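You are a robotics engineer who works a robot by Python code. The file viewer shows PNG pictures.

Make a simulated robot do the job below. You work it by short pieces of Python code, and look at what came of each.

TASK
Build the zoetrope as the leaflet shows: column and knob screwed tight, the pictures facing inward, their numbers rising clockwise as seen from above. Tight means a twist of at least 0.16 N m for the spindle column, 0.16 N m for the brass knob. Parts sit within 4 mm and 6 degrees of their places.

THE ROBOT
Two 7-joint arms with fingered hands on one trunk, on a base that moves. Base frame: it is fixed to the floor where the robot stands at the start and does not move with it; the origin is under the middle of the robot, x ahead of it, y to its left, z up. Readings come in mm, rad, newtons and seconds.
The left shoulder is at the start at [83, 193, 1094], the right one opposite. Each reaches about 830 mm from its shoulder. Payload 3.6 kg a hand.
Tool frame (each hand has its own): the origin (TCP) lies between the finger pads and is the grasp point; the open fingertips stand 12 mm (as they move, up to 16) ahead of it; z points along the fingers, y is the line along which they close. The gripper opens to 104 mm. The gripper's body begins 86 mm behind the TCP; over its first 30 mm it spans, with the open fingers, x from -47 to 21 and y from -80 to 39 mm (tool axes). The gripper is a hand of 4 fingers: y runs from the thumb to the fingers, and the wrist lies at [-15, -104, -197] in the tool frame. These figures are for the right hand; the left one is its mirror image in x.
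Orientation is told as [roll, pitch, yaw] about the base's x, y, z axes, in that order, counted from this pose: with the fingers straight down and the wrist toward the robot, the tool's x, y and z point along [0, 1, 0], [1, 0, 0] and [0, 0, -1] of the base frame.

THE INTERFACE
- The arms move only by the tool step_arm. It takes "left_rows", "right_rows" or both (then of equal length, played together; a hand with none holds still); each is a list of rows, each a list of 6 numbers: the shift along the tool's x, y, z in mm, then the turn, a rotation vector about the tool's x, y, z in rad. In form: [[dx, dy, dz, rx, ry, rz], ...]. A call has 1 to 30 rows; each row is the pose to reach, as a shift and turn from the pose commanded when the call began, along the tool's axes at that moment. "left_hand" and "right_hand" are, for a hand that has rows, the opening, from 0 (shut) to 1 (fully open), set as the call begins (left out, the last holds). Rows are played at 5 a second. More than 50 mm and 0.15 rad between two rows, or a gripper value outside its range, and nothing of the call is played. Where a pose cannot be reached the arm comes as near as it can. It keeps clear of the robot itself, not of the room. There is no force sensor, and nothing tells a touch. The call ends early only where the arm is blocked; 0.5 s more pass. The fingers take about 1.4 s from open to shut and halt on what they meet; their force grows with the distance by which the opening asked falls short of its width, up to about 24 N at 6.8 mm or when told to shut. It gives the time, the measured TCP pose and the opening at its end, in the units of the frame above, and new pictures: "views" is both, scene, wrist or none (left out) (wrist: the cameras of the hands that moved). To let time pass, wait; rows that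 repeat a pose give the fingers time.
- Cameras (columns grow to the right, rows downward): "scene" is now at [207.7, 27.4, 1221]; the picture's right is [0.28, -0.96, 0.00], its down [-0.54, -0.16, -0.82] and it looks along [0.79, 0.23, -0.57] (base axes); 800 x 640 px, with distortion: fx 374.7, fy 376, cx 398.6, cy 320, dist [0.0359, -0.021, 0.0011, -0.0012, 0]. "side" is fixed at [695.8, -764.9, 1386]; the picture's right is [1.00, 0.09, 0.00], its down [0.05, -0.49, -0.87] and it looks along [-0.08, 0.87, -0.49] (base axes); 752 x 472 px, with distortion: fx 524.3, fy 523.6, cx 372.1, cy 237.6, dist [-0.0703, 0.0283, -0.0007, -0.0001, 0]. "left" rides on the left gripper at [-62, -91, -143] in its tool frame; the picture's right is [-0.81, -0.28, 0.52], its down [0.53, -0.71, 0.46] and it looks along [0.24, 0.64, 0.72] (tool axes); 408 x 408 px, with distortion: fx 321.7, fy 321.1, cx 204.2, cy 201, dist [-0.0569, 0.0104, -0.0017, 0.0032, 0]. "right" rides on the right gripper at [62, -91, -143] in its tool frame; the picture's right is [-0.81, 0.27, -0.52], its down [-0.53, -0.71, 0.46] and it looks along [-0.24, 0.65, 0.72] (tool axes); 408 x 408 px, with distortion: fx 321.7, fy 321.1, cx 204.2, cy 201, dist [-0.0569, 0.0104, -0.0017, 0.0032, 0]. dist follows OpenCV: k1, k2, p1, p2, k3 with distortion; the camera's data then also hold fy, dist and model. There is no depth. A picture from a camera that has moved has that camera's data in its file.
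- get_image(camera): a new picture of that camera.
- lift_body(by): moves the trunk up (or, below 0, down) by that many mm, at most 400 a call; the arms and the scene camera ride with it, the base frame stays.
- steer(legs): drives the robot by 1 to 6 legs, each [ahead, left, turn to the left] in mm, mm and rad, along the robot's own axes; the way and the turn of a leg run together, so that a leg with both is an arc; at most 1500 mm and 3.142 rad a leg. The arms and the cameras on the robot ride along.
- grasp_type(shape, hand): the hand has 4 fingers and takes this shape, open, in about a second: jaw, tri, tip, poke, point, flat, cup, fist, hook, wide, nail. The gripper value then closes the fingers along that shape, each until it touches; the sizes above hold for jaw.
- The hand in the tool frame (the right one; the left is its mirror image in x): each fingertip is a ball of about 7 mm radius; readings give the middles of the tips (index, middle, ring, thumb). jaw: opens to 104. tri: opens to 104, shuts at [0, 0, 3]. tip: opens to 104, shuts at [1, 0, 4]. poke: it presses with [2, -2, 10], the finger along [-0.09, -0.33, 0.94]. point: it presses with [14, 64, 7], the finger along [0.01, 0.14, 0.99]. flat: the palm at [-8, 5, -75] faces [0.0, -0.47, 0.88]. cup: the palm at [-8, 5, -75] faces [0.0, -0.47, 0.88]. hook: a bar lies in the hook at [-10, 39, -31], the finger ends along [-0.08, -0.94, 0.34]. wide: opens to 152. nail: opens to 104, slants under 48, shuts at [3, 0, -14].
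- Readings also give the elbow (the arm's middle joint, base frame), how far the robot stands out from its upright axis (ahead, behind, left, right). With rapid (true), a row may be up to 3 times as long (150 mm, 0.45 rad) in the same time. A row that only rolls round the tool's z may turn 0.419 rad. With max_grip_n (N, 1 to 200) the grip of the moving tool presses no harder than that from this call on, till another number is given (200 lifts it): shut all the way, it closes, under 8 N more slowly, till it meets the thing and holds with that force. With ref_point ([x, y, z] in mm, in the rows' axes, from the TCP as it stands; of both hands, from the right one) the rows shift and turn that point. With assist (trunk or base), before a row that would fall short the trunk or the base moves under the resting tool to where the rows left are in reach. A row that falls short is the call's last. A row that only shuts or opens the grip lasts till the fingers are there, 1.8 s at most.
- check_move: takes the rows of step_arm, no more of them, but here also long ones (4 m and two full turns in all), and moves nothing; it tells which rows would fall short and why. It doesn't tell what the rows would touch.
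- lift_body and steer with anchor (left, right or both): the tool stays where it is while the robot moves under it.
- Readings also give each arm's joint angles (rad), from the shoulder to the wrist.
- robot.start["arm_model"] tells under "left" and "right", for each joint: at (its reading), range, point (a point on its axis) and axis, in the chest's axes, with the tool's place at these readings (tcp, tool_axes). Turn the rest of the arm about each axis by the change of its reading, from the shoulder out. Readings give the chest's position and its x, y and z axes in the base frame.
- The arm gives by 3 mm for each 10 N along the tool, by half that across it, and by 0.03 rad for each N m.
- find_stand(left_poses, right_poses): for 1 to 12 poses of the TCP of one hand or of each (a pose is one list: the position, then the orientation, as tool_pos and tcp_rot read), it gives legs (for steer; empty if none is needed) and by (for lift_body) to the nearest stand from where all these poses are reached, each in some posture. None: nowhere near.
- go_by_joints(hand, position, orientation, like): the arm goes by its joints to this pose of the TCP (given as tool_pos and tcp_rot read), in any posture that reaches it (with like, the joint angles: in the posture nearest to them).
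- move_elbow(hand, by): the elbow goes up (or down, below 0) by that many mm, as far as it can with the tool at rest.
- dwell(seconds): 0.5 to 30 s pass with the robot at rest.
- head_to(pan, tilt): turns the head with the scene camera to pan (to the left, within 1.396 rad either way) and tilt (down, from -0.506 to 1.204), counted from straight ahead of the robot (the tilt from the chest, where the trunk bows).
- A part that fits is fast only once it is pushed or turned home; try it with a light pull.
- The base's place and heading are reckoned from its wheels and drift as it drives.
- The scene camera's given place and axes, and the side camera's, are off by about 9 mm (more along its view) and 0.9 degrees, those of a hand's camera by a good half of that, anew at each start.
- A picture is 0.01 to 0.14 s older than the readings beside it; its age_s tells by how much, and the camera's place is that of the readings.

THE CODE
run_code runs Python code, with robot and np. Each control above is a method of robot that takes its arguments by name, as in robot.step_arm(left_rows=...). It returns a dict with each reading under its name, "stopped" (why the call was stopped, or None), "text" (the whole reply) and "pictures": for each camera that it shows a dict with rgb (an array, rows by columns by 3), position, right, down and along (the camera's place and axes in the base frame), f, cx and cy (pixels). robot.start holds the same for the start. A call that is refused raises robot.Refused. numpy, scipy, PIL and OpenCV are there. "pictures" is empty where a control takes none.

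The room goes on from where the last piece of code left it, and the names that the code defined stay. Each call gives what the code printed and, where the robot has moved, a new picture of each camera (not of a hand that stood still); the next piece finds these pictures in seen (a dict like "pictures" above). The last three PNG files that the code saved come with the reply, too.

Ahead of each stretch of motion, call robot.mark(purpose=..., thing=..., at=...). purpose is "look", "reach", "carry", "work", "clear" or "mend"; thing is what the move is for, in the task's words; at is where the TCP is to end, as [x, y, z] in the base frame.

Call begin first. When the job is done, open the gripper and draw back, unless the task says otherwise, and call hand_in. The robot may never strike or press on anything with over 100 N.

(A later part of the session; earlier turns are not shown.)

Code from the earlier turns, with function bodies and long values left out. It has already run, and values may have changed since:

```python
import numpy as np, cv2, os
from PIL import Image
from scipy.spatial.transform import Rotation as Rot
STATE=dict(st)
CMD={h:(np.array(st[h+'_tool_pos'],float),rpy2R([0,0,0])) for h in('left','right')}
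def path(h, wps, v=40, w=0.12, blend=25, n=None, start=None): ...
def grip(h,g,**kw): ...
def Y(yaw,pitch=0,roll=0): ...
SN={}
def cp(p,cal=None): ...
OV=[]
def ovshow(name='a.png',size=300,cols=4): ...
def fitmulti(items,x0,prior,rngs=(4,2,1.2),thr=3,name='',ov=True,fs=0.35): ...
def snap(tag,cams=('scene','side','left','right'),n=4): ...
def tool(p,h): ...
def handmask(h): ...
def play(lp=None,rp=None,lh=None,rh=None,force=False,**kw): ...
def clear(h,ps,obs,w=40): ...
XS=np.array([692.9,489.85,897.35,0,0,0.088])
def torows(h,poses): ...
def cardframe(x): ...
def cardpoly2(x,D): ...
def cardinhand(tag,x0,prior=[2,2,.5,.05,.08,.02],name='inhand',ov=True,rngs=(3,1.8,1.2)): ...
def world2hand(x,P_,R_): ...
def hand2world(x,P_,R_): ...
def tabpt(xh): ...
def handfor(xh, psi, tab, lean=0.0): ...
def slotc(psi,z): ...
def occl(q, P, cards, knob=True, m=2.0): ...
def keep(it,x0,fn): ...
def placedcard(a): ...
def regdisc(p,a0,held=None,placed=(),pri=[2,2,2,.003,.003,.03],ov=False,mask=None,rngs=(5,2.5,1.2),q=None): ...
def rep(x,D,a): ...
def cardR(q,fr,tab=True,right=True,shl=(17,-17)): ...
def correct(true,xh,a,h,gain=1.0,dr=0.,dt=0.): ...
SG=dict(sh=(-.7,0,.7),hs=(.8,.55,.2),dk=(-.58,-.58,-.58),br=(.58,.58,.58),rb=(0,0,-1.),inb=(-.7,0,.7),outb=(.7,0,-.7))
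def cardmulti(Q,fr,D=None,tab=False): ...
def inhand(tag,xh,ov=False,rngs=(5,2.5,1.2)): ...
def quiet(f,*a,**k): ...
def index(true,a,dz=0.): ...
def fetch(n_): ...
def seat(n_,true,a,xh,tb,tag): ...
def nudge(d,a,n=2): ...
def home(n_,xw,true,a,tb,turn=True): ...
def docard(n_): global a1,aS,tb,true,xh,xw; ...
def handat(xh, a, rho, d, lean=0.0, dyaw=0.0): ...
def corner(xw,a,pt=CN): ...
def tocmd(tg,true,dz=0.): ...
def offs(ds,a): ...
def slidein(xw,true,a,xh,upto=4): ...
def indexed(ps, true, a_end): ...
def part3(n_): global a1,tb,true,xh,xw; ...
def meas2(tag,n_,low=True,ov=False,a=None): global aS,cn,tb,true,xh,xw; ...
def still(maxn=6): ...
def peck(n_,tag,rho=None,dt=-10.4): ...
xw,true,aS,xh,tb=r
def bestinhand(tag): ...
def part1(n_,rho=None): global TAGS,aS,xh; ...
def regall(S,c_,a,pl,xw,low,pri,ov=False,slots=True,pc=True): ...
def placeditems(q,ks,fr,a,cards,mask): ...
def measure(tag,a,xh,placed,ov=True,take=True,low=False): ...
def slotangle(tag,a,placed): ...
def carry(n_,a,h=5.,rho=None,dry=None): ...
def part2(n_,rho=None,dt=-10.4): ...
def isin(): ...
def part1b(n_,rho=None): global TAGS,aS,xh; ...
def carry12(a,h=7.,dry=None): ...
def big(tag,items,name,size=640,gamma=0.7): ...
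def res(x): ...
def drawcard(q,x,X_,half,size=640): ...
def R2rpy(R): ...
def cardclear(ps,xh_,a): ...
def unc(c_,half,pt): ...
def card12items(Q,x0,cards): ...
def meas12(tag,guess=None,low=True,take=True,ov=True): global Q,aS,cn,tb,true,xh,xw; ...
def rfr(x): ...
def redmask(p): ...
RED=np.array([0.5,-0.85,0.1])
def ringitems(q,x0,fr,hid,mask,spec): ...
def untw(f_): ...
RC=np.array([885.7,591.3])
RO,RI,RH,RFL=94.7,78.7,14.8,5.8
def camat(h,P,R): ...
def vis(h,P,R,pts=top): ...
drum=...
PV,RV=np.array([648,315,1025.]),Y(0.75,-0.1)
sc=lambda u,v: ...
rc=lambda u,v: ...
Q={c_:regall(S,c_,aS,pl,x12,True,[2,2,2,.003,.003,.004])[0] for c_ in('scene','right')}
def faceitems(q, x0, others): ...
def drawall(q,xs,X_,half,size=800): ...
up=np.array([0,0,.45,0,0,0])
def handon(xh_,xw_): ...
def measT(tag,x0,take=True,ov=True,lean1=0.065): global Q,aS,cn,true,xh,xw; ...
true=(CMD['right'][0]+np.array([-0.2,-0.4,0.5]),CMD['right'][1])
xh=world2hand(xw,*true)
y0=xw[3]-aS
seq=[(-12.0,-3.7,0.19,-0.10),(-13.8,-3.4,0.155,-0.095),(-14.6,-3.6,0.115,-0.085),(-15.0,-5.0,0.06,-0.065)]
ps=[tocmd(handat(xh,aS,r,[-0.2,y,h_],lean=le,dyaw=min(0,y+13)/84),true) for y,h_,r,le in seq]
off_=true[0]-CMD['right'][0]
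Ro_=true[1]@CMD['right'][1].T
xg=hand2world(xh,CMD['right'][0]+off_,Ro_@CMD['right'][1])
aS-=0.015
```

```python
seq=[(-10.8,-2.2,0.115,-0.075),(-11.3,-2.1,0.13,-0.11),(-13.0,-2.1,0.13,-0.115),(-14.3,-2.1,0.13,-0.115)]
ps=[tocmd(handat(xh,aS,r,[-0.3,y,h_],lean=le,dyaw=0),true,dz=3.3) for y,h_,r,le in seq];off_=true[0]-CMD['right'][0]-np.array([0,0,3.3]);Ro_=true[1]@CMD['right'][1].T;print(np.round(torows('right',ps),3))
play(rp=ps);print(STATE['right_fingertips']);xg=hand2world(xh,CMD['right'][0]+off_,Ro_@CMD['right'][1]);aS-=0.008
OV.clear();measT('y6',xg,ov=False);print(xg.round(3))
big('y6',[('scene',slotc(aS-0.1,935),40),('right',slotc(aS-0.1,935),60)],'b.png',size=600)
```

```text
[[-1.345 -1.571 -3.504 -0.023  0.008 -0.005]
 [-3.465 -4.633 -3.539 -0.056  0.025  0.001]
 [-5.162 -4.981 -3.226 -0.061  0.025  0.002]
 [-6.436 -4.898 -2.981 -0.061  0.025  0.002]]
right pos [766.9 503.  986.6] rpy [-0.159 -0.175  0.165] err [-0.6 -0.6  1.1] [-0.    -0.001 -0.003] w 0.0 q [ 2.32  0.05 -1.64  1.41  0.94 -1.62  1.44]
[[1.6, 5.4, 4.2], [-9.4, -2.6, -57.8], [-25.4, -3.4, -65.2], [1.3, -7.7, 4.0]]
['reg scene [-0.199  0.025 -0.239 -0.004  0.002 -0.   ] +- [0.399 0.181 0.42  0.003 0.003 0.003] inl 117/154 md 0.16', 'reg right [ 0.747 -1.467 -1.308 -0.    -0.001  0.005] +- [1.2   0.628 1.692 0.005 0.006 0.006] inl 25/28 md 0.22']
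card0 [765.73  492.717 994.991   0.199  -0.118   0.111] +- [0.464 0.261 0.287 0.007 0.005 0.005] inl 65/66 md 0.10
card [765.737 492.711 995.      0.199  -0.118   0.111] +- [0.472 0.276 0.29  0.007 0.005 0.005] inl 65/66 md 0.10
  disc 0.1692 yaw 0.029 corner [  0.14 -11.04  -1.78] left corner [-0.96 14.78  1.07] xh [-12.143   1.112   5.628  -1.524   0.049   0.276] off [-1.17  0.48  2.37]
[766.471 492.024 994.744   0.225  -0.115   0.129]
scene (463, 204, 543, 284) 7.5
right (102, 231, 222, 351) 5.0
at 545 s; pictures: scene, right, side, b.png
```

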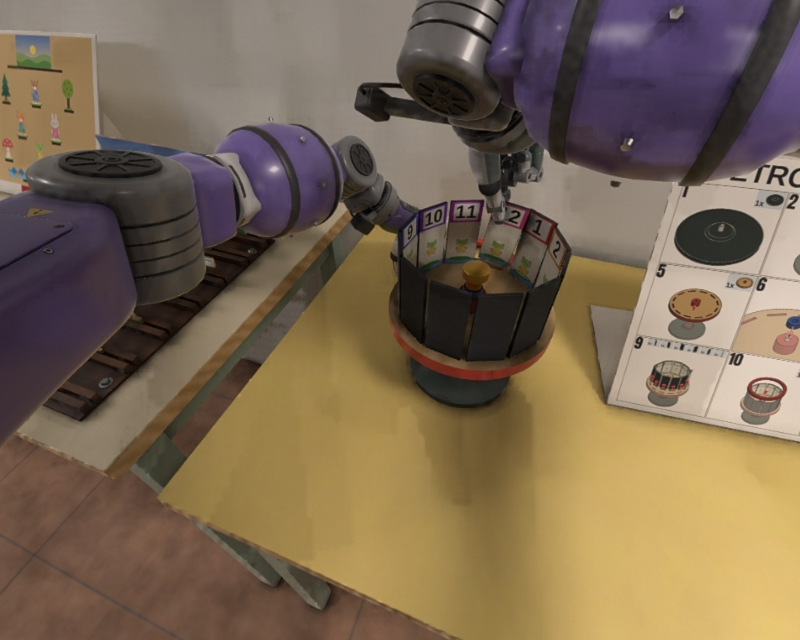

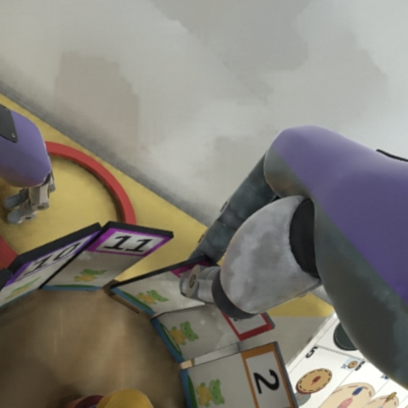

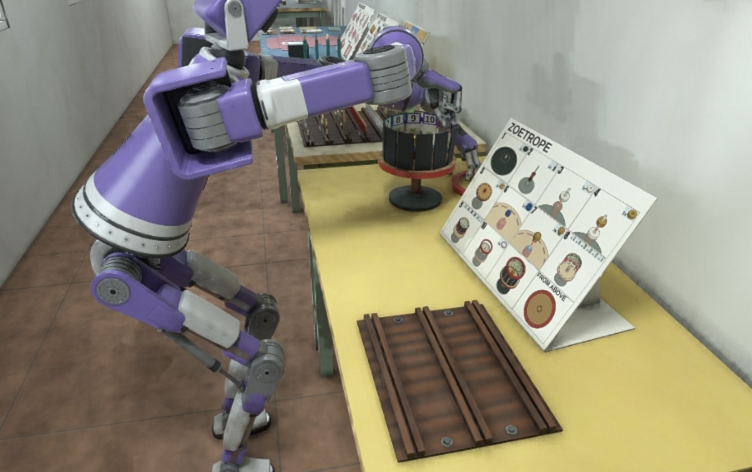

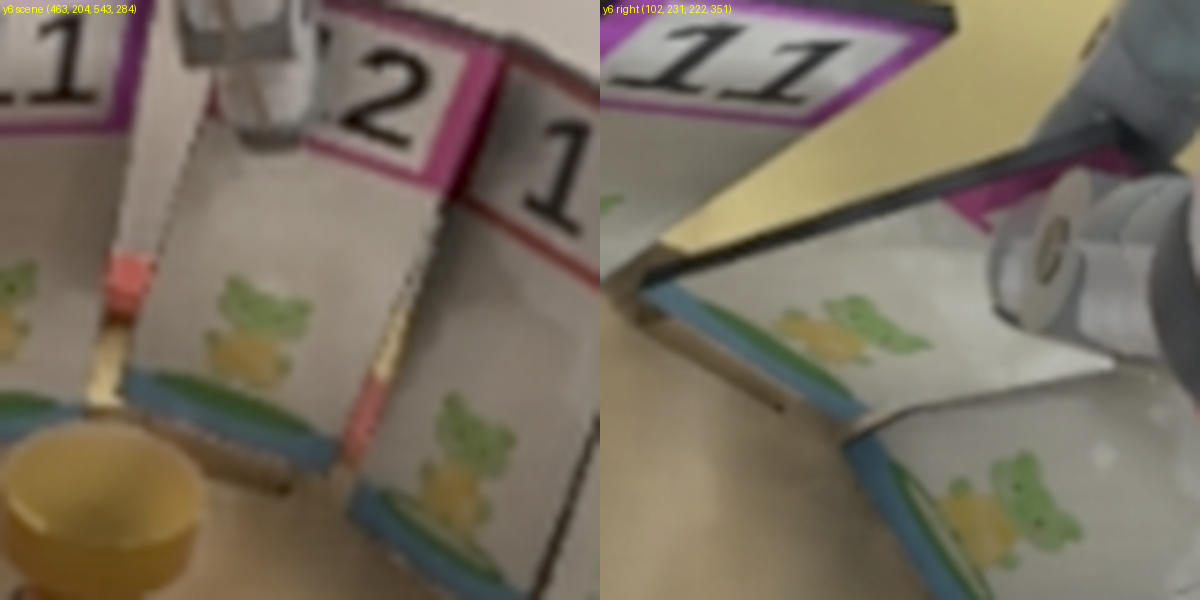

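```python
off_=true[0]-CMD['right'][0];Ro_=true[1]@CMD['right'][1].T
seq=[(-0.1,-11.0,-1.6,0.125,-0.11,-0.022),(-0.15,-11.0,-1.6,0.125,-0.11,-0.03),(-0.15,-15.2,-2.2,0.125,-0.11,-0.04),(-0.15,-16.0,-2.5,0.125,-0.11,-0.05)]
ps=[tocmd(handat(xh,aS,r,[x_,y,h_],lean=le,dyaw=dy),true) for x_,y,h_,r,le,dy in seq];print(np.round(torows('right',ps),3))
play(rp=ps,max_grip_n=8);print(STATE['right_fingertips']);xg=hand2world(xh,CMD['right'][0]+off_,Ro_@CMD['right'][1]);aS-=0.04
OV.clear();measT('y7',xg,ov=False);print(xg.round(3))
big('y7',[('scene',slotc(aS-0.1,935),40),('right',slotc(aS-0.1,935),60)],'b.png',size=600)
```

```text
[[-0.857  1.191 -0.087  0.016  0.005  0.05 ]
 [-0.793  1.235 -0.089  0.017  0.004  0.057]
 [-4.766  1.251  1.166  0.019  0.002  0.067]
 [-5.43   1.318  1.592  0.02   0.001  0.077]]
right pos [769.2 498.  985.4] rpy [-0.143 -0.166  0.092] err [-0.6 -0.3  0.4] [ 0.002 -0.     0.004] w 0.0 q [ 2.31  0.04 -1.63  1.38  0.94 -1.66  1.48]
[[0.3, 5.2, 4.6], [-9.4, -2.6, -57.8], [-25.4, -3.4, -65.2], [1.4, -8.8, 2.7]]
['reg scene [-0.093 -0.035 -0.48  -0.002  0.001 -0.   ] +- [0.392 0.174 0.414 0.003 0.003 0.004] inl 113/152 md 0.12', 'reg right [ 0.699 -2.431 -2.338 -0.    -0.001  0.007] +- [1.155 0.642 1.677 0.005 0.006 0.006] inl 25/27 md 0.20']
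card0 [767.327 488.449 994.472   0.084  -0.104   0.142] +- [0.419 0.258 0.29  0.008 0.004 0.005] inl 67/69 md 0.10
card [767.336 488.423 994.473   0.084  -0.104   0.143] +- [0.427 0.263 0.307 0.008 0.005 0.005] inl 66/69 md 0.10
  disc 0.1546 yaw -0.071 corner [ -0.26 -12.36  -2.48] left corner [ 1.18 13.34  1.2 ] xh [-12.19    1.145   5.416  -1.563   0.061   0.286] off [-1.18  1.6   2.68]
[767.268 487.402 994.39    0.119  -0.11    0.125]
scene (464, 204, 544, 284) 7.5
right (99, 229, 219, 349) 5.0
at 546 s; pictures: scene, right, side, b.png
```

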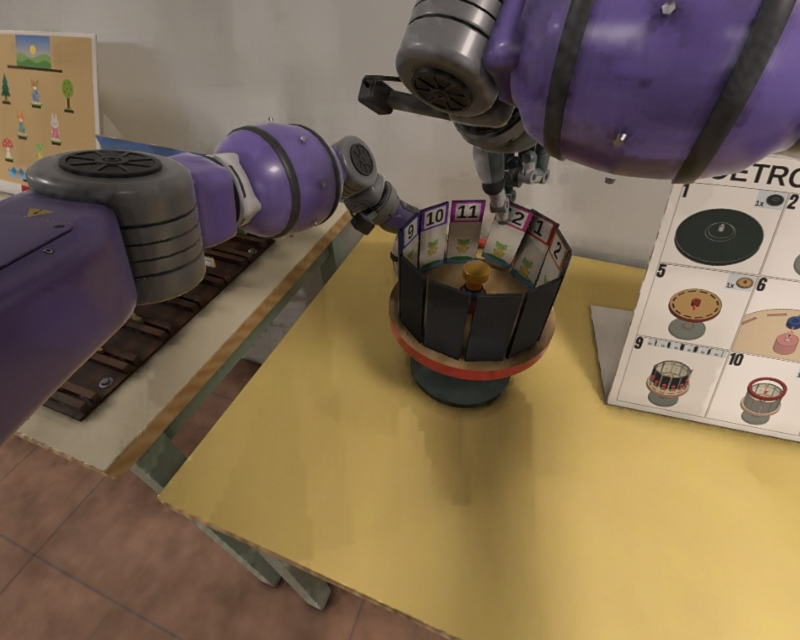

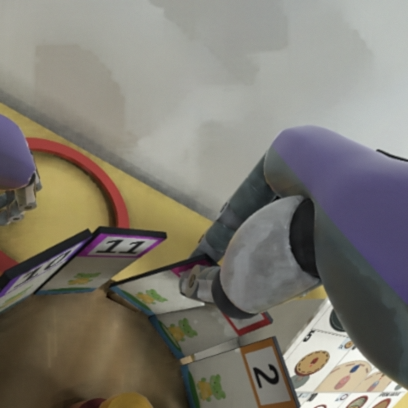

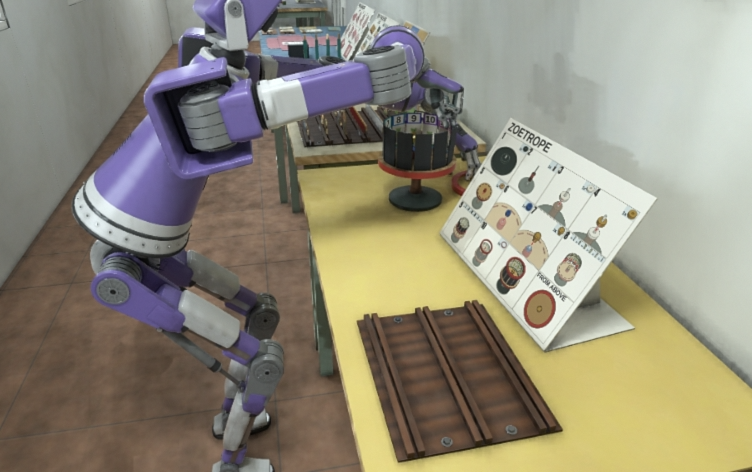

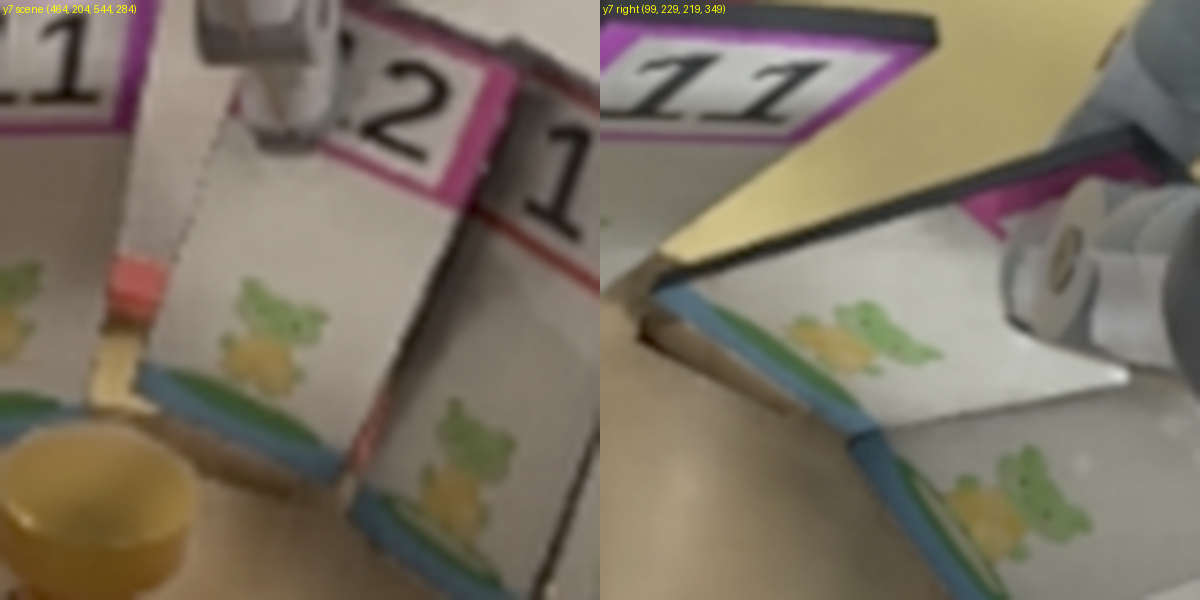

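```python
off_=true[0]-CMD['right'][0];Ro_=true[1]@CMD['right'][1].T
seq=[(-13.2,-2.4,0.14,-0.10,-0.025),(-14.3,-2.8,0.128,-0.095,-0.022),(-15.0,-3.6,0.095,-0.082,-0.026),(-15.4,-4.8,0.055,-0.062,-0.03)]
ps=[tocmd(handat(xh,aS,r,[-0.2,y,h_],lean=le,dyaw=dy),true) for y,h_,r,le,dy in seq];print(np.round(torows('right',ps),3))
play(rp=ps);print(STATE['right_fingertips']);xg=hand2world(xh,CMD['right'][0]+off_,Ro_@CMD['right'][1]);aS-=0.025
OV.clear();measT('y8',xg,ov=False);print(xg.round(3))
big('y8',[('scene',slotc(aS-0.1,935),40),('right',slotc(aS-0.1,935),60)],'b.png',size=600)
```

```text
[[-0.952 -0.002  0.055 -0.003  0.005 -0.045]
 [-0.857  0.38   0.61   0.001 -0.007 -0.05 ]
 [ 1.749  1.382  1.567  0.014 -0.041 -0.05 ]
 [ 5.389  2.905  3.087  0.033 -0.081 -0.053]]
right pos [772.5 503.3 980.8] rpy [-0.234 -0.125  0.134] err [-0.4 -0.2 -0.9] [-0.001 -0.002 -0.   ] w 0.0 q [ 2.31 -0.02 -1.64  1.26  0.97 -1.66  1.36]
[[0.2, 5.0, 4.7], [-9.4, -2.6, -57.8], [-25.4, -3.4, -65.2], [1.4, -8.8, 2.7]]
['reg scene [-0.1   -0.155 -0.373 -0.002 -0.     0.   ] +- [0.387 0.173 0.412 0.003 0.003 0.004] inl 111/153 md 0.14', 'reg right [ 1.519 -2.36  -3.137  0.    -0.001  0.005] +- [1.33  0.916 1.996 0.005 0.006 0.007] inl 25/28 md 0.19']
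card0 [770.259 493.884 990.572   0.127  -0.067   0.077] +- [0.436 0.262 0.287 0.008 0.005 0.005] inl 62/65 md 0.09
card [770.157 493.825 990.689   0.128  -0.068   0.08 ] +- [0.432 0.266 0.311 0.009 0.005 0.006] inl 58/61 md 0.10
  disc 0.1401 yaw -0.012 corner [ -0.22 -12.    -6.45] left corner [-0.06 13.92 -4.39] xh [-12.563   1.601   4.3    -1.558   0.055   0.314] off [-1.74  1.82  2.16]
[771.    494.234 992.221   0.125  -0.062   0.055]
scene (465, 204, 545, 284) 7.5
right (104, 231, 224, 351) 5.0
at 548 s; pictures: scene, right, side, b.png
```

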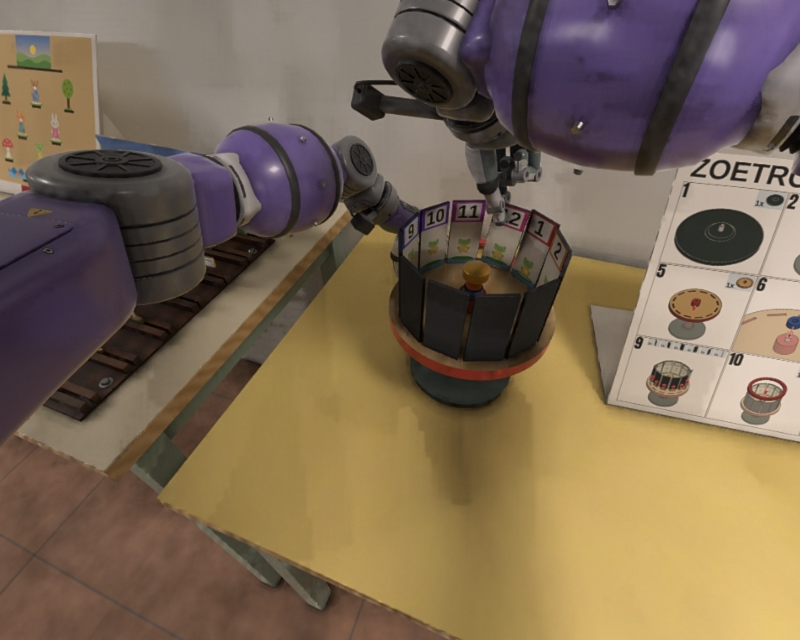

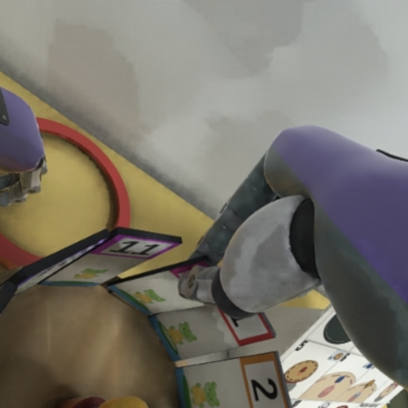

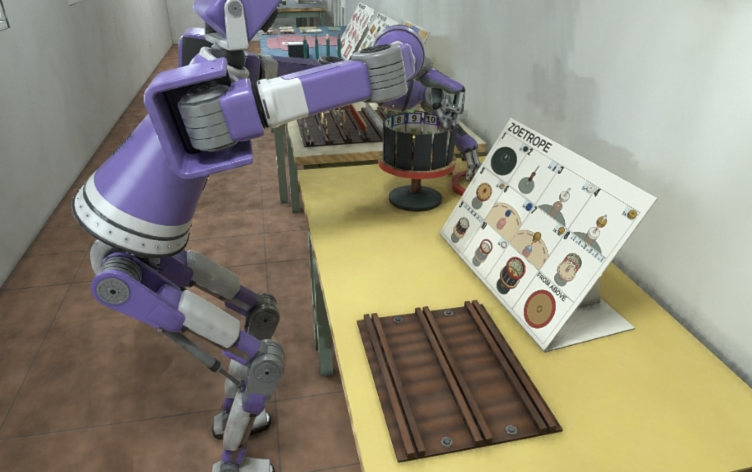

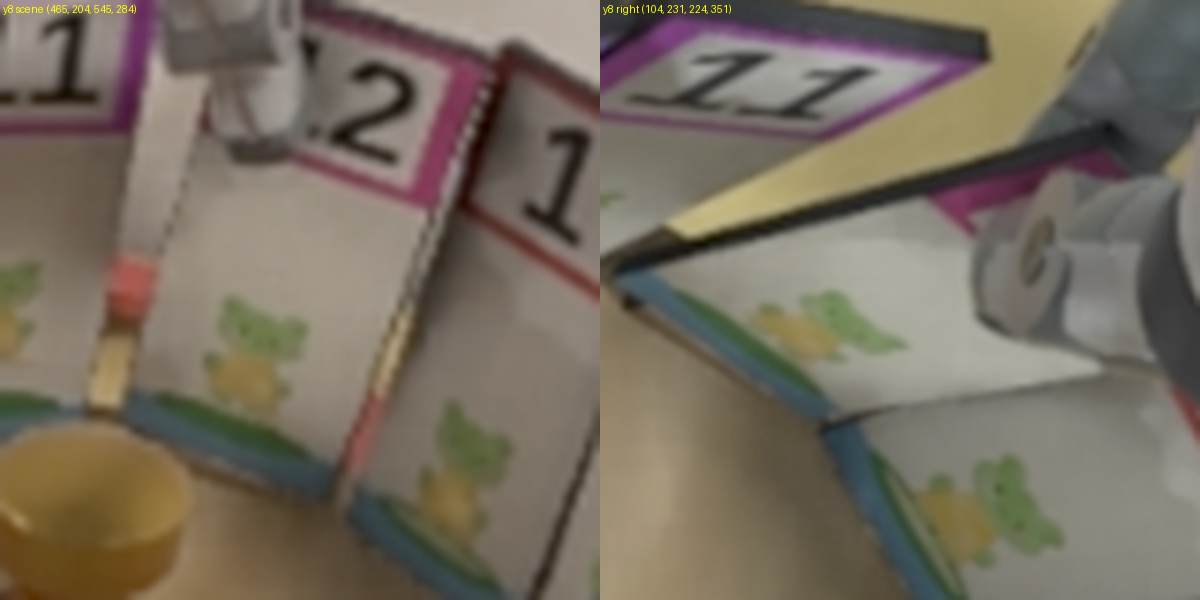

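```python
off_=true[0]-CMD['right'][0];Ro_=true[1]@CMD['right'][1].T
seq=[(-12.3,-7.4,0.045,-0.05),(-12.6,-9.0,0.015,-0.028),(-12.8,-10.3,0.0,-0.01),(-12.8,-10.8,0.0,-0.008)]
ps=[tocmd(handat(xh,aS,r,[-0.1,y,h_],lean=le,dyaw=0),true) for y,h_,r,le in seq]
robot.mark(purpose='work',thing='card 12',at=[float(x) for x in ps[-1][0]])
play(rp=ps);print(STATE['right_fingertips']);xg=hand2world(xh,CMD['right'][0]+off_,Ro_@CMD['right'][1])
OV.clear();measT('y9',xg,ov=False);print(xg.round(3))
big('y9',[('scene',slotc(aS-0.1,945),50),('right',slotc(aS-0.1,945),75)],'b.png',size=600)
```

```text
right pos [775.  510.9 975.9] rpy [-0.311 -0.064  0.147] err [-2.5  0.3  0.1] [ 0.001 -0.001 -0.003] w 0.0 q [ 2.31 -0.11 -1.65  1.09  1.01 -1.66  1.23]
[[2.4, 5.2, 4.8], [-9.4, -2.6, -57.8], [-25.4, -3.4, -65.2], [1.5, -8.5, 3.0]]
['reg scene [-0.054  0.027 -0.295 -0.006  0.003 -0.   ] +- [0.405 0.182 0.419 0.003 0.003 0.003] inl 111/151 md 0.13', 'reg right [-0.242 -1.378 -1.768 -0.    -0.     0.001] +- [0.806 0.465 1.116 0.005 0.005 0.006] inl 25/26 md 0.15']
card0 [774.713 501.979 986.977   0.125  -0.005  -0.011] +- [0.461 0.278 0.376 0.009 0.007 0.007] inl 35/37 md 0.05
card [774.748 501.985 986.985   0.125  -0.004  -0.011] +- [0.405 0.256 0.304 0.006 0.004 0.006] inl 56/59 md 0.06
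  disc 0.1319 yaw -0.007 corner [ -0.93 -12.83  -9.52] left corner [-0.75 13.17 -9.8 ] xh [-12.419   1.421   5.936  -1.572   0.063   0.299] off [-2.16  1.53  1.81]
[775.166 501.651 985.844   0.14   -0.008   0.   ]
scene (457, 188, 557, 288) 6.0
right (108, 218, 258, 368) 4.0
at 549 s; pictures: scene, right, side, b.png
```

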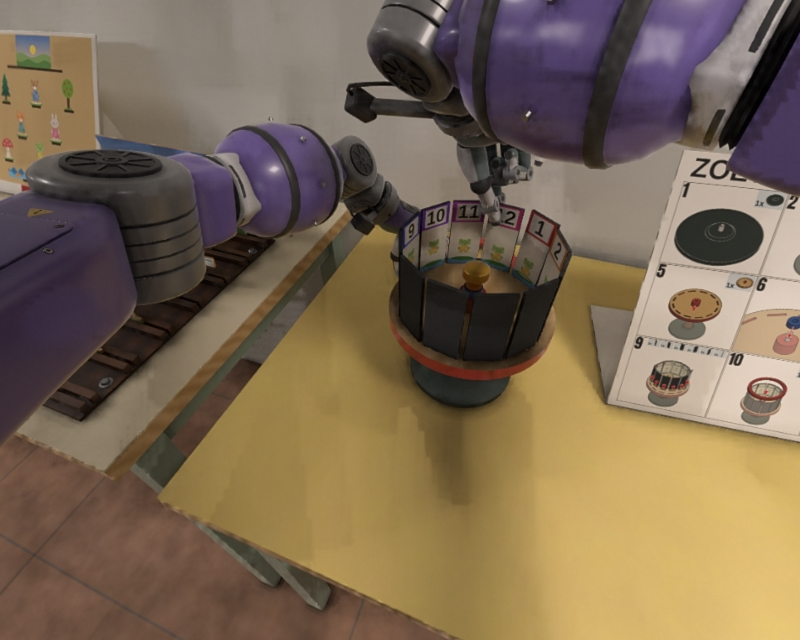

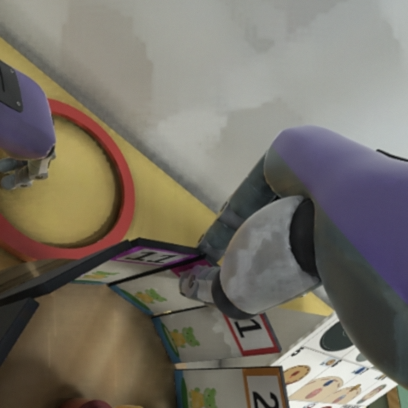

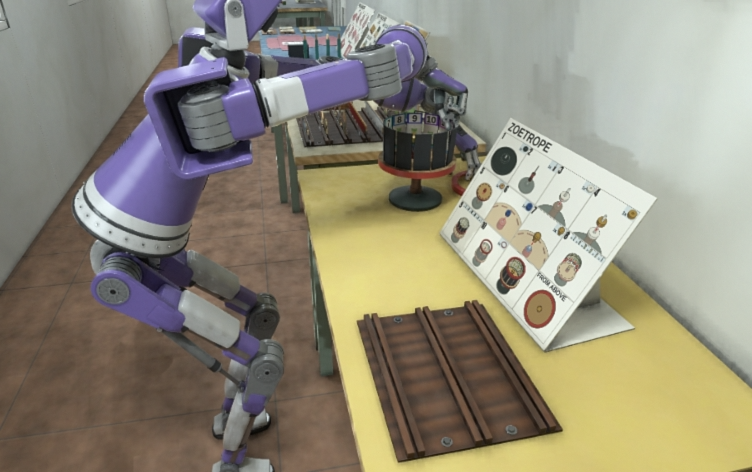

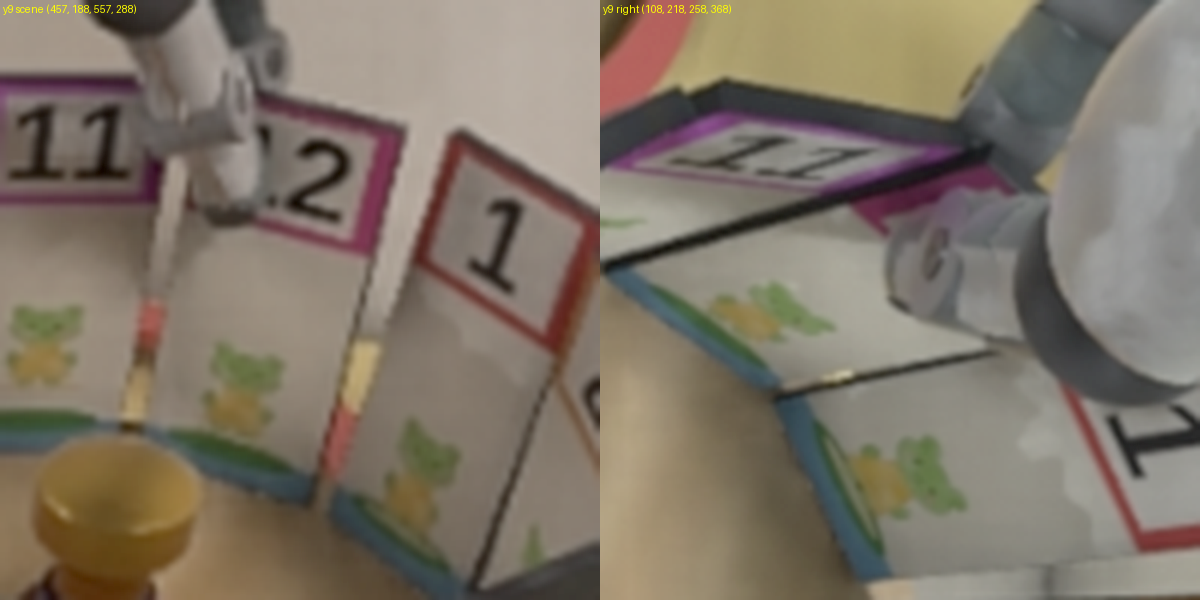

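```python
robot.mark(purpose='clear',thing='card 12',at=[float(x) for x in CMD['right'][0]+np.array([0,0,40.])])
grip('right',0.26,max_grip_n=200);print(STATE['right_fingertips'])
OV.clear();measT('y10',xw,ov=False)
Image.fromarray(np.hstack([drawall(Q['scene'],[placedcard(aS+k*np.pi/6)+up for k in range(12)],np.r_[XS[:2],975],100,850),drawall(Q['right'],[placedcard(aS+k*np.pi/6)+up for k in range(12)],slotc(aS-0.1,960),130,850)])).save('a.png')
```

```text
right pos [775.1 510.6 975.8] rpy [-0.311 -0.066  0.147] err [-2.4 -0.  -0. ] [ 0.001 -0.003 -0.003] w 28.1 q [ 2.31 -0.11 -1.65  1.09  1.   -1.66  1.23]
[[-0.3, 20.7, 3.9], [-8.5, -4.2, -48.1], [-25.4, -7.3, -54.1], [0.2, -22.1, 3.3]]
['reg scene [-0.058  0.032 -0.495 -0.003 -0.001 -0.   ] +- [0.385 0.174 0.409 0.003 0.003 0.003] inl 118/151 md 0.12', 'reg right [-0.253 -1.595 -1.677  0.001 -0.001 -0.002] +- [0.92  0.543 1.302 0.005 0.006 0.007] inl 25/26 md 0.19']
card0 [775.209 501.578 986.867   0.127   0.001  -0.003] +- [0.433 0.27  0.328 0.007 0.005 0.006] inl 57/59 md 0.08
card [775.209 501.543 986.911   0.128   0.001  -0.002] +- [0.418 0.265 0.327 0.008 0.005 0.006] inl 54/58 md 0.08
  disc 0.1340 yaw -0.006 corner [ -1.04 -12.56  -9.72] left corner [-0.88 13.44 -9.76] xh [-13.117   1.167   5.888  -1.57    0.069   0.309] off [-2.06  1.72  1.54]
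at 550 s; pictures: scene, right, side, a.png
```

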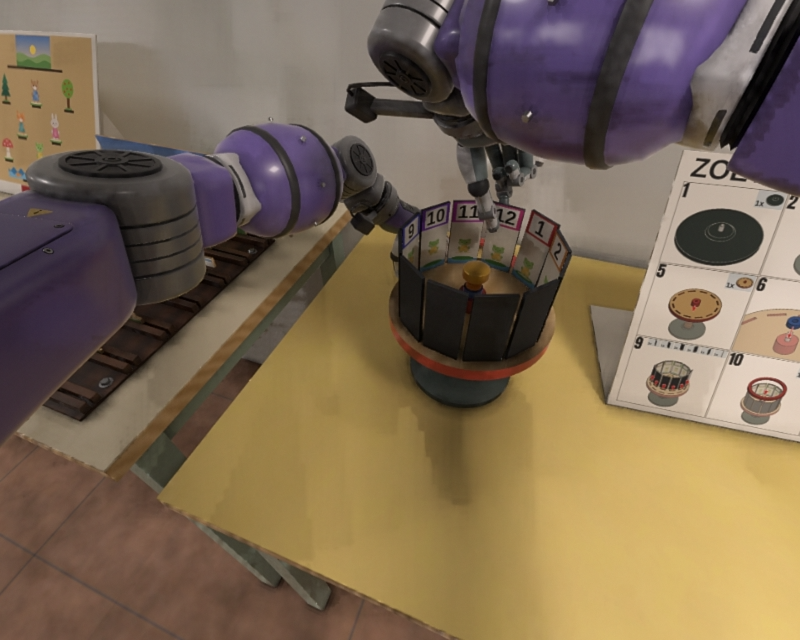

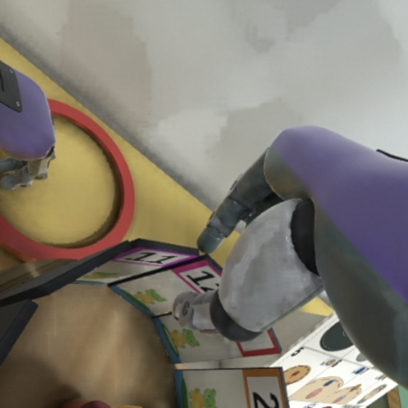

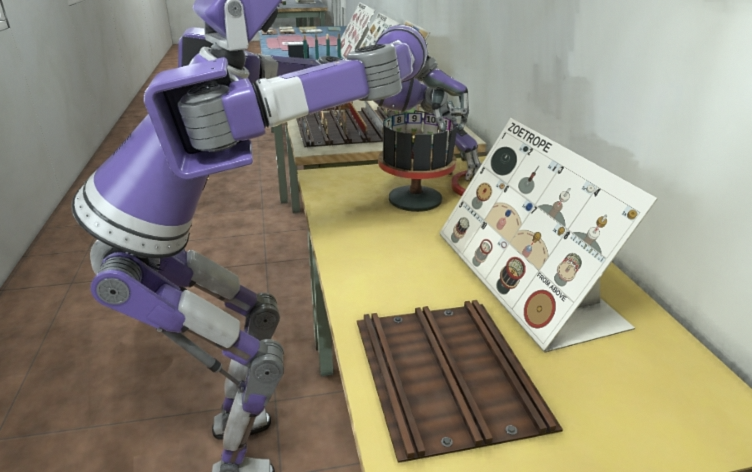

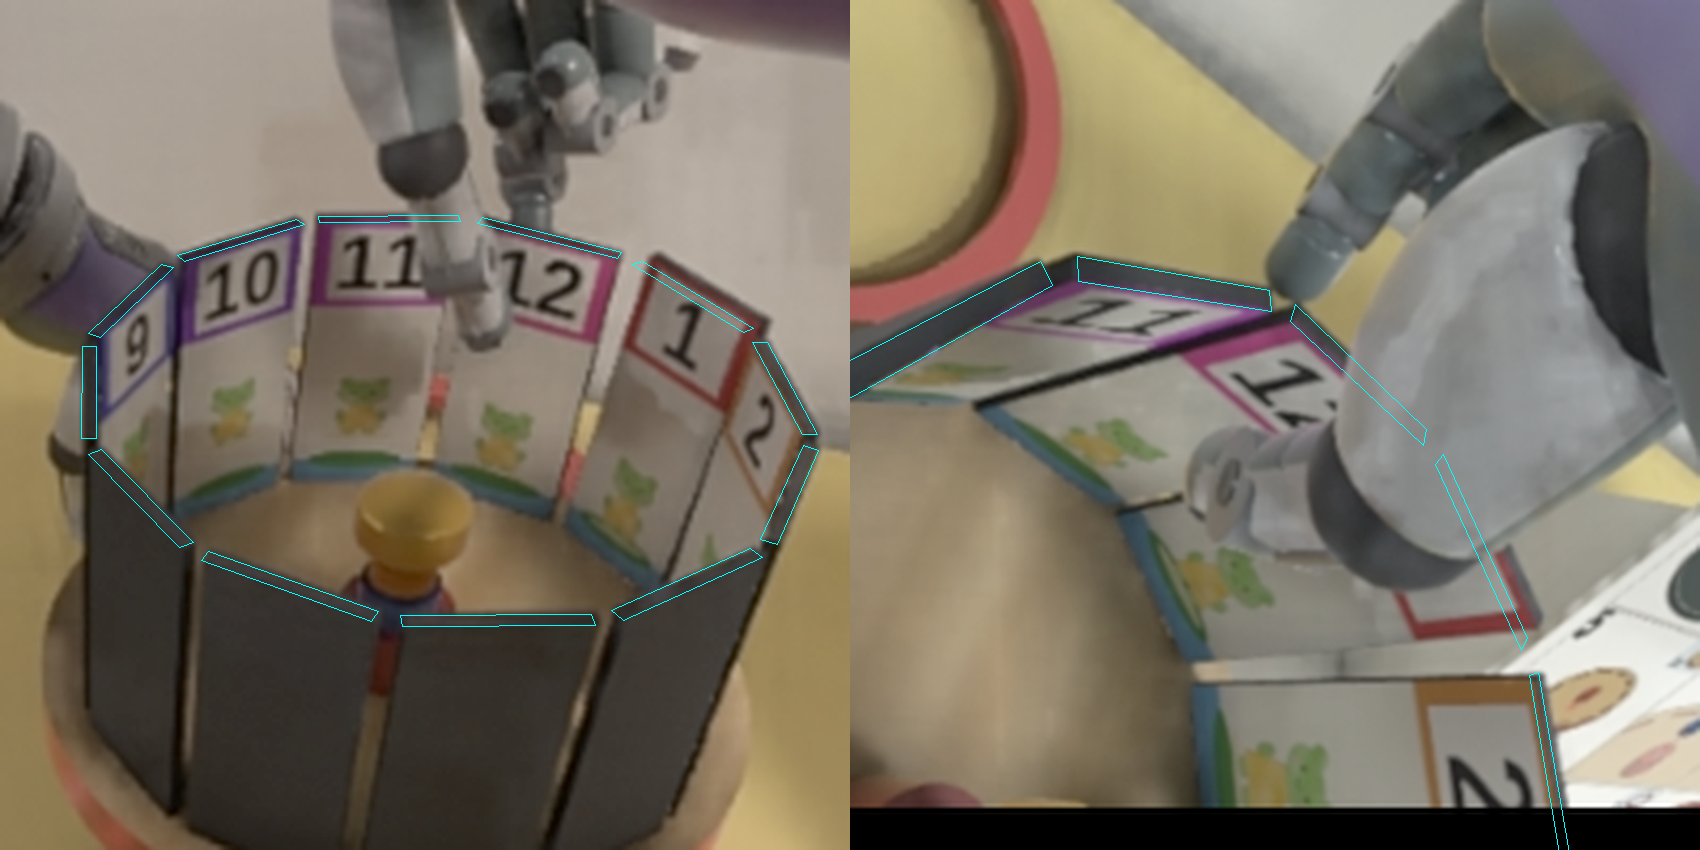

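```python
a1_=aS-np.pi/6;tipI=np.array([-0.3,20.7,3.9]);p,R=CMD['right'];offc=np.array([1.2,-0.8,-0.8])
t0=p+R@tipI;d0=t0[:2]-XS[:2];r0=np.linalg.norm(d0);an0=np.arctan2(d0[1],d0[0]);print(t0,r0,an0)
R1=Y(-0.02,-0.065);rv=Rot.from_matrix(R1@R.T).as_rotvec()
def idx(r_,an,z,R_): return (np.r_[XS[:2]+r_*np.array([np.cos(an),np.sin(an)]),z]-R_@tipI+offc,R_)
ps=[idx(108,an0+(a1_-an0)*f_,976+2*f_,Rot.from_rotvec(rv*f_).as_matrix()@R) for f_ in(0.1,0.35,0.62,0.88)]+[idx(103,a1_,978,R1),idx(97.5,a1_,978,R1),idx(94.2,a1_,978,R1),idx(93.8,a1_,978,R1)]
print(robot.check_move(right_rows=torows('right',ps))['text'][:300])
robot.mark(purpose='mend',thing='card 1',at=[float(x) for x in ps[-1][0]])
play(rp=ps);still();snap('y11',('scene','right'),4);S=SN['y11'];pl=list(range(12))
an=regall(S,'scene',aS,pl,None,True,[2,2,2,.003,.003,.06])[1][5];aS+=an;Q={c_:regall(S,c_,aS,pl,None,True,[2,2,2,.003,.003,.005])[0] for c_ in('scene','right')}
Image.fromarray(np.hstack([drawall(Q['scene'],[placedcard(aS+k*np.pi/6)+up for k in range(12)],np.r_[XS[:2],975],100,850),drawall(Q['right'],[placedcard(aS+k*np.pi/6)+up for k in range(12)],slotc(aS-0.4,960),130,850)])).save('a.png')
```

```text
[798.326 512.31  973.527] 107.79177114302406 0.20990680071743237
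every row is in reach
right fingertips at the last pose, as now bent (base frame): [[781.0, 454.0, 977.0], [752.0, 445.0, 1027.0], [749.0, 430.0, 1034.0], [738.0, 455.0, 975.0]]
right pos [758.5 454.3 979. ] rpy [ 0.001 -0.066 -0.02 ] err [-1.5  0.2 -0.7] [ 0.001 -0.001  0.   ] w 28.0 q [ 2.28  0.24 -1.57  1.6   1.01 -1.68  1.64]
reg scene [ 0.02   0.103 -0.9   -0.     0.001  0.001] +- [0.385 0.187 0.422 0.002 0.002 0.003] inl 118/158 md 0.10
reg scene [ 0.016  0.099 -0.89  -0.     0.001 -0.   ] +- [0.385 0.186 0.422 0.002 0.002 0.003] inl 118/158 md 0.10
reg right [-0.424  0.627 -1.571 -0.    -0.001 -0.   ] +- [0.324 0.233 0.636 0.005 0.005 0.003] inl 45/47 md 0.18
at 553 s; pictures: scene, right, side, a.png
```

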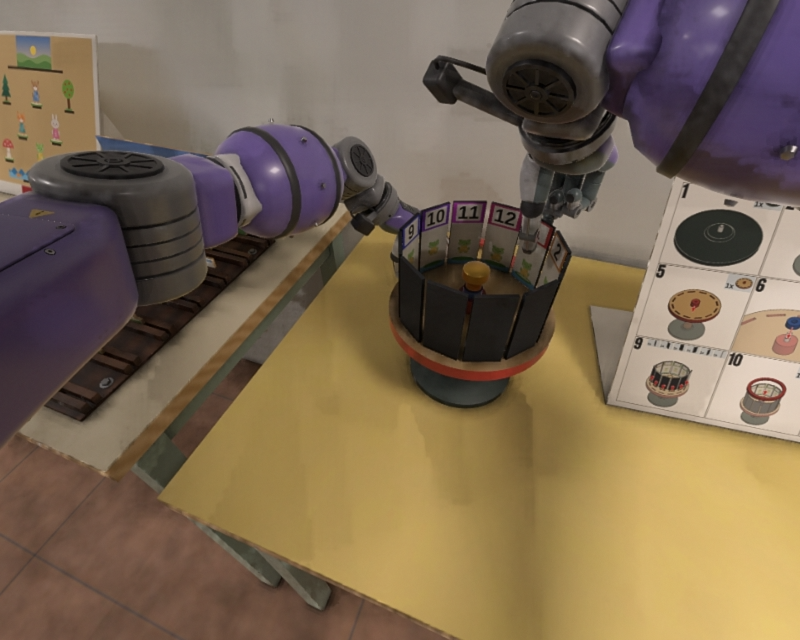

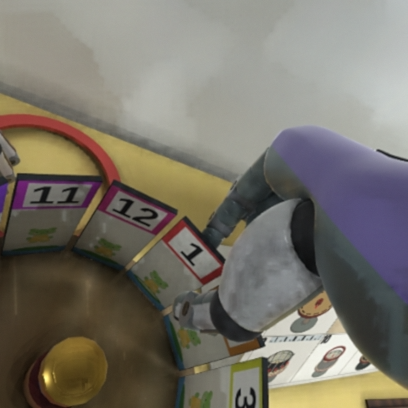

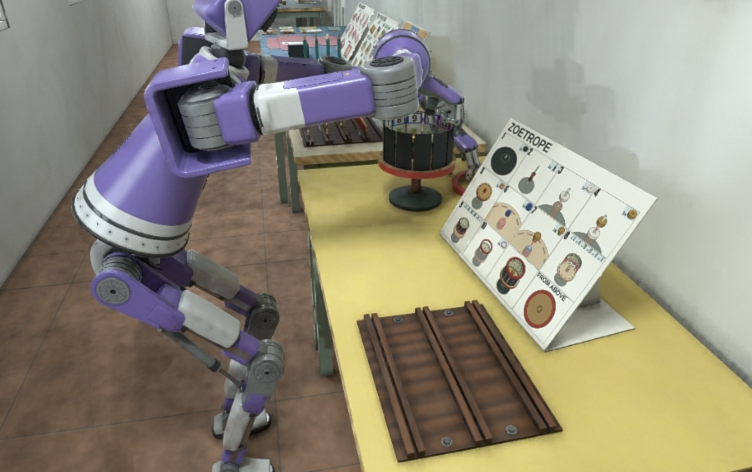

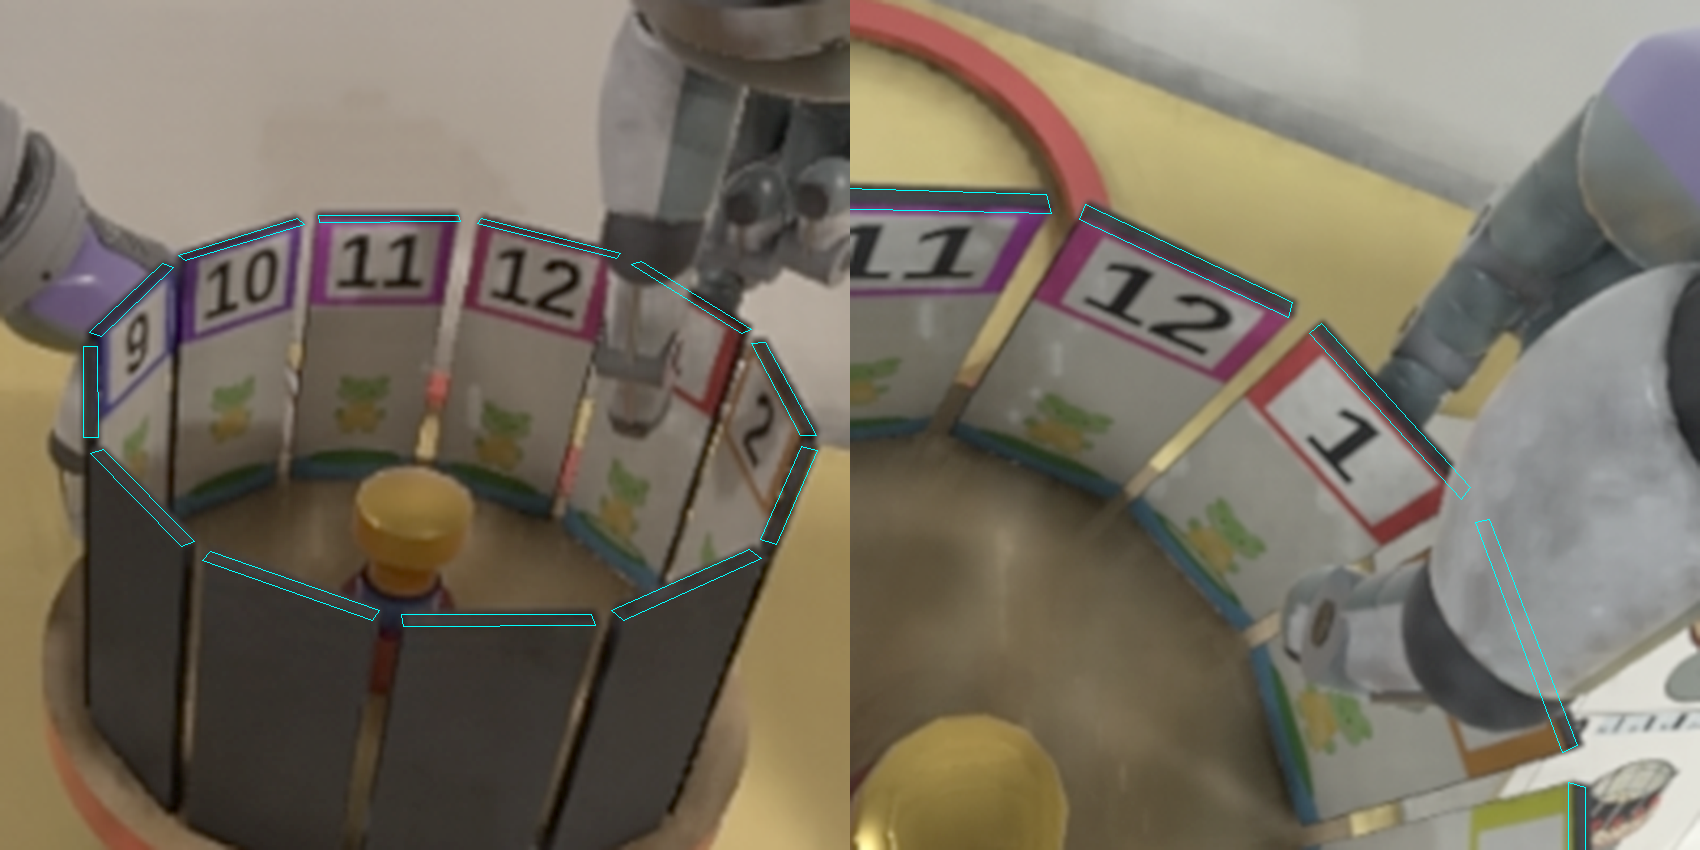

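```python
snap('y12',('left','scene'),5); print(STATE['left_tool_pos'],STATE['left_tcp_rot'],STATE['left_fingertips'],CMD['left'][0])
def rgfr(x): return np.array(x[:3],float),Rot.from_rotvec([x[3],x[4],0]).as_matrix()   # origin: middle of the ring's top face
def ringspec(q,x0,mask,hid=lambda q,P:np.ones(len(P),bool),bottom=True):
    sp=[(0.,RO,[(85,275)],1,RED),(0.,RI,[(-75,75)],-1,RED),(0.,RI,[(125,235)],-1,SG['br']),(0.,RO,[(-50,50)],1,SG['br']),(-RFL,RI,[(135,225)],-1,RED)]
    if bottom: sp.append((-RH,RO,[(-60,60)],1,RED))
    return ringitems(q,x0,rgfr,hid,mask,sp)
q=cp(SN['y12']['left']);x0=np.r_[RC,794.8,0,0];OV.clear();xr=fitmulti(ringspec(q,x0,handmask('left')),x0,[3,3,3,.003,.003],rngs=(4,2,1.2),name='ring');ovshow('a.png',700,1)
Pl,Rl=tool(SN['y12']['left'],'left');tips=Pl+np.array(STATE['left_fingertips'])@Rl.T;print([(round(np.linalg.norm(t_[:2]-xr[:2]),1),round(t_[2]-xr[2],1)) for t_ in tips],np.linalg.norm(Pl[:2]-xr[:2]),np.arctan2(*(xr[:2]-Pl[:2])[::-1]))
```

```text
[816.2, 643.7, 795.5] [0.004, -0.048, -0.611] [[-9.3, 32.1, 4.5], [7.5, 30.0, 4.4], [25.4, -7.0, -56.4], [0.6, -31.8, 3.9]] [815.137 641.676 795.5  ]
ring [885.5   591.05  796.382   0.004  -0.   ] +- [0.411 0.431 0.533 0.003 0.002] inl 73/94 md 0.07
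[(np.float64(55.0), np.float64(-3.9)), (np.float64(57.8), np.float64(-3.8)), (np.float64(100.8), np.float64(55.2)), (np.float64(118.6), np.float64(-6.3))] 87.0317128751359 -0.6497115081596434
at 553 s; pictures: a.png
```

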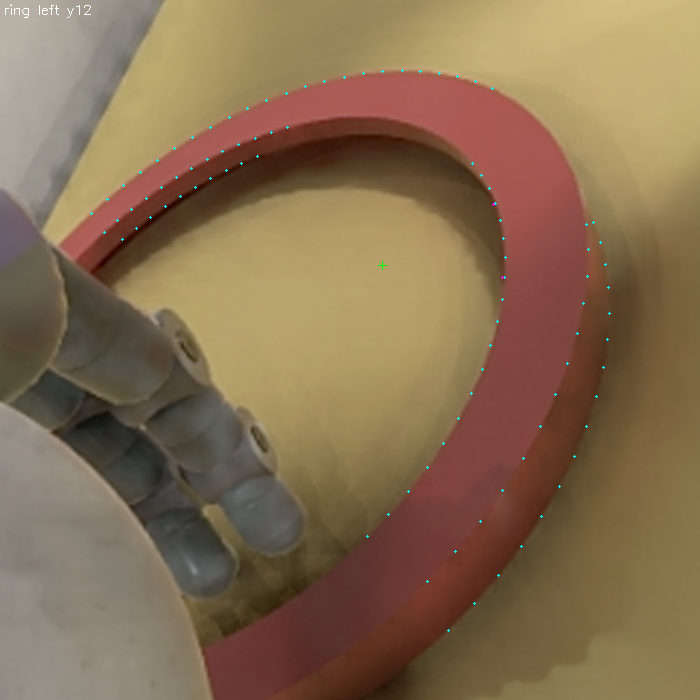

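```python
p,R=CMD['right'];o_=np.array([np.cos(a1_),np.sin(a1_),0])
rp=[(p+o_*4,R),(p+o_*9+np.array([0,0,4.]),R)];rp+=path('right',[(p+o_*11+np.array([0,0,55.]),R),(np.array([715,385,1038.]),Y(0.45,-0.1)),(PV,RV)],v=42,blend=14,start=rp[-1])
print([clear('right',[p_],dict(drum=drum),28)['drum'] for p_ in rp])
robot.mark(purpose='reach',thing='red ring',at=[float(x) for x in CMD['left'][0]])
play(lp=[CMD['left']],rp=rp,lh=0,max_grip_n=18);print(STATE['left_fingertips']);still();snap('y13',n=5)
q=cp(SN['y13']['left']);OV.clear();xr=fitmulti(ringspec(q,xr,handmask('left')),xr,[3,3,3,.02,.02],rngs=(4,2,1.2),name='ring')
S=SN['y13'];pl=list(range(12));an=[regall(S,c_,aS,pl,None,True,[2,2,2,.003,.003,.06])[1][5] for c_ in('scene','right')];aS+=np.mean(an);Q={c_:regall(S,c_,aS,pl,None,True,[2,2,2,.003,.003,.005])[0] for c_ in('scene','right')}
Image.fromarray(np.hstack([drawall(Q[c_],[placedcard(aS+k*np.pi/6)+up for k in range(12)],np.r_[XS[:2],975],h_,850) for c_,h_ in(('scene',100),('right',115))])).save('a.png')
```

```text
[5, 7, 12, 37, 38, 36, 37, 42, 43, 51, 64, 72]
left pos [816.  643.4 795.4] rpy [ 0.002 -0.047 -0.611] err [ 0.9  1.7 -0.1] [0.003 0.001 0.009] w 7.4 q [ 1.97  0.48 -1.68  0.71  2.18 -0.85 -0.96]
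right pos [ 646.9  315.  1025.2] rpy [-0.001 -0.105  0.749] err [-1.1  0.   0.2] [ 0.003 -0.004 -0.001] w 28.0 q [ 2.33  0.95 -1.35  2.38  1.28 -1.36  1.05]
[[-7.7, 7.9, 4.5], [8.9, 8.8, 4.1], [25.0, -6.2, -64.9], [0.5, -15.8, 2.0]]
ring [883.797 596.207 795.713   0.     -0.001] +- [0.419 0.431 0.54  0.003 0.002] inl 71/94 md 0.08
reg scene [-0.189 -0.011 -0.44  -0.002  0.001  0.   ] +- [0.378 0.18  0.397 0.003 0.002 0.003] inl 119/157 md 0.12
reg right [ 0.225  0.417  0.012 -0.001 -0.    -0.004] +- [0.214 0.256 0.391 0.003 0.003 0.002] inl 115/136 md 0.13
reg scene [-0.186 -0.011 -0.449 -0.002  0.001  0.001] +- [0.374 0.177 0.392 0.003 0.002 0.002] inl 119/157 md 0.11
reg right [ 0.239  0.426 -0.006 -0.001 -0.    -0.002] +- [0.214 0.257 0.389 0.003 0.003 0.002] inl 115/136 md 0.13
at 556 s; pictures: scene, right, left, side, a.png
```

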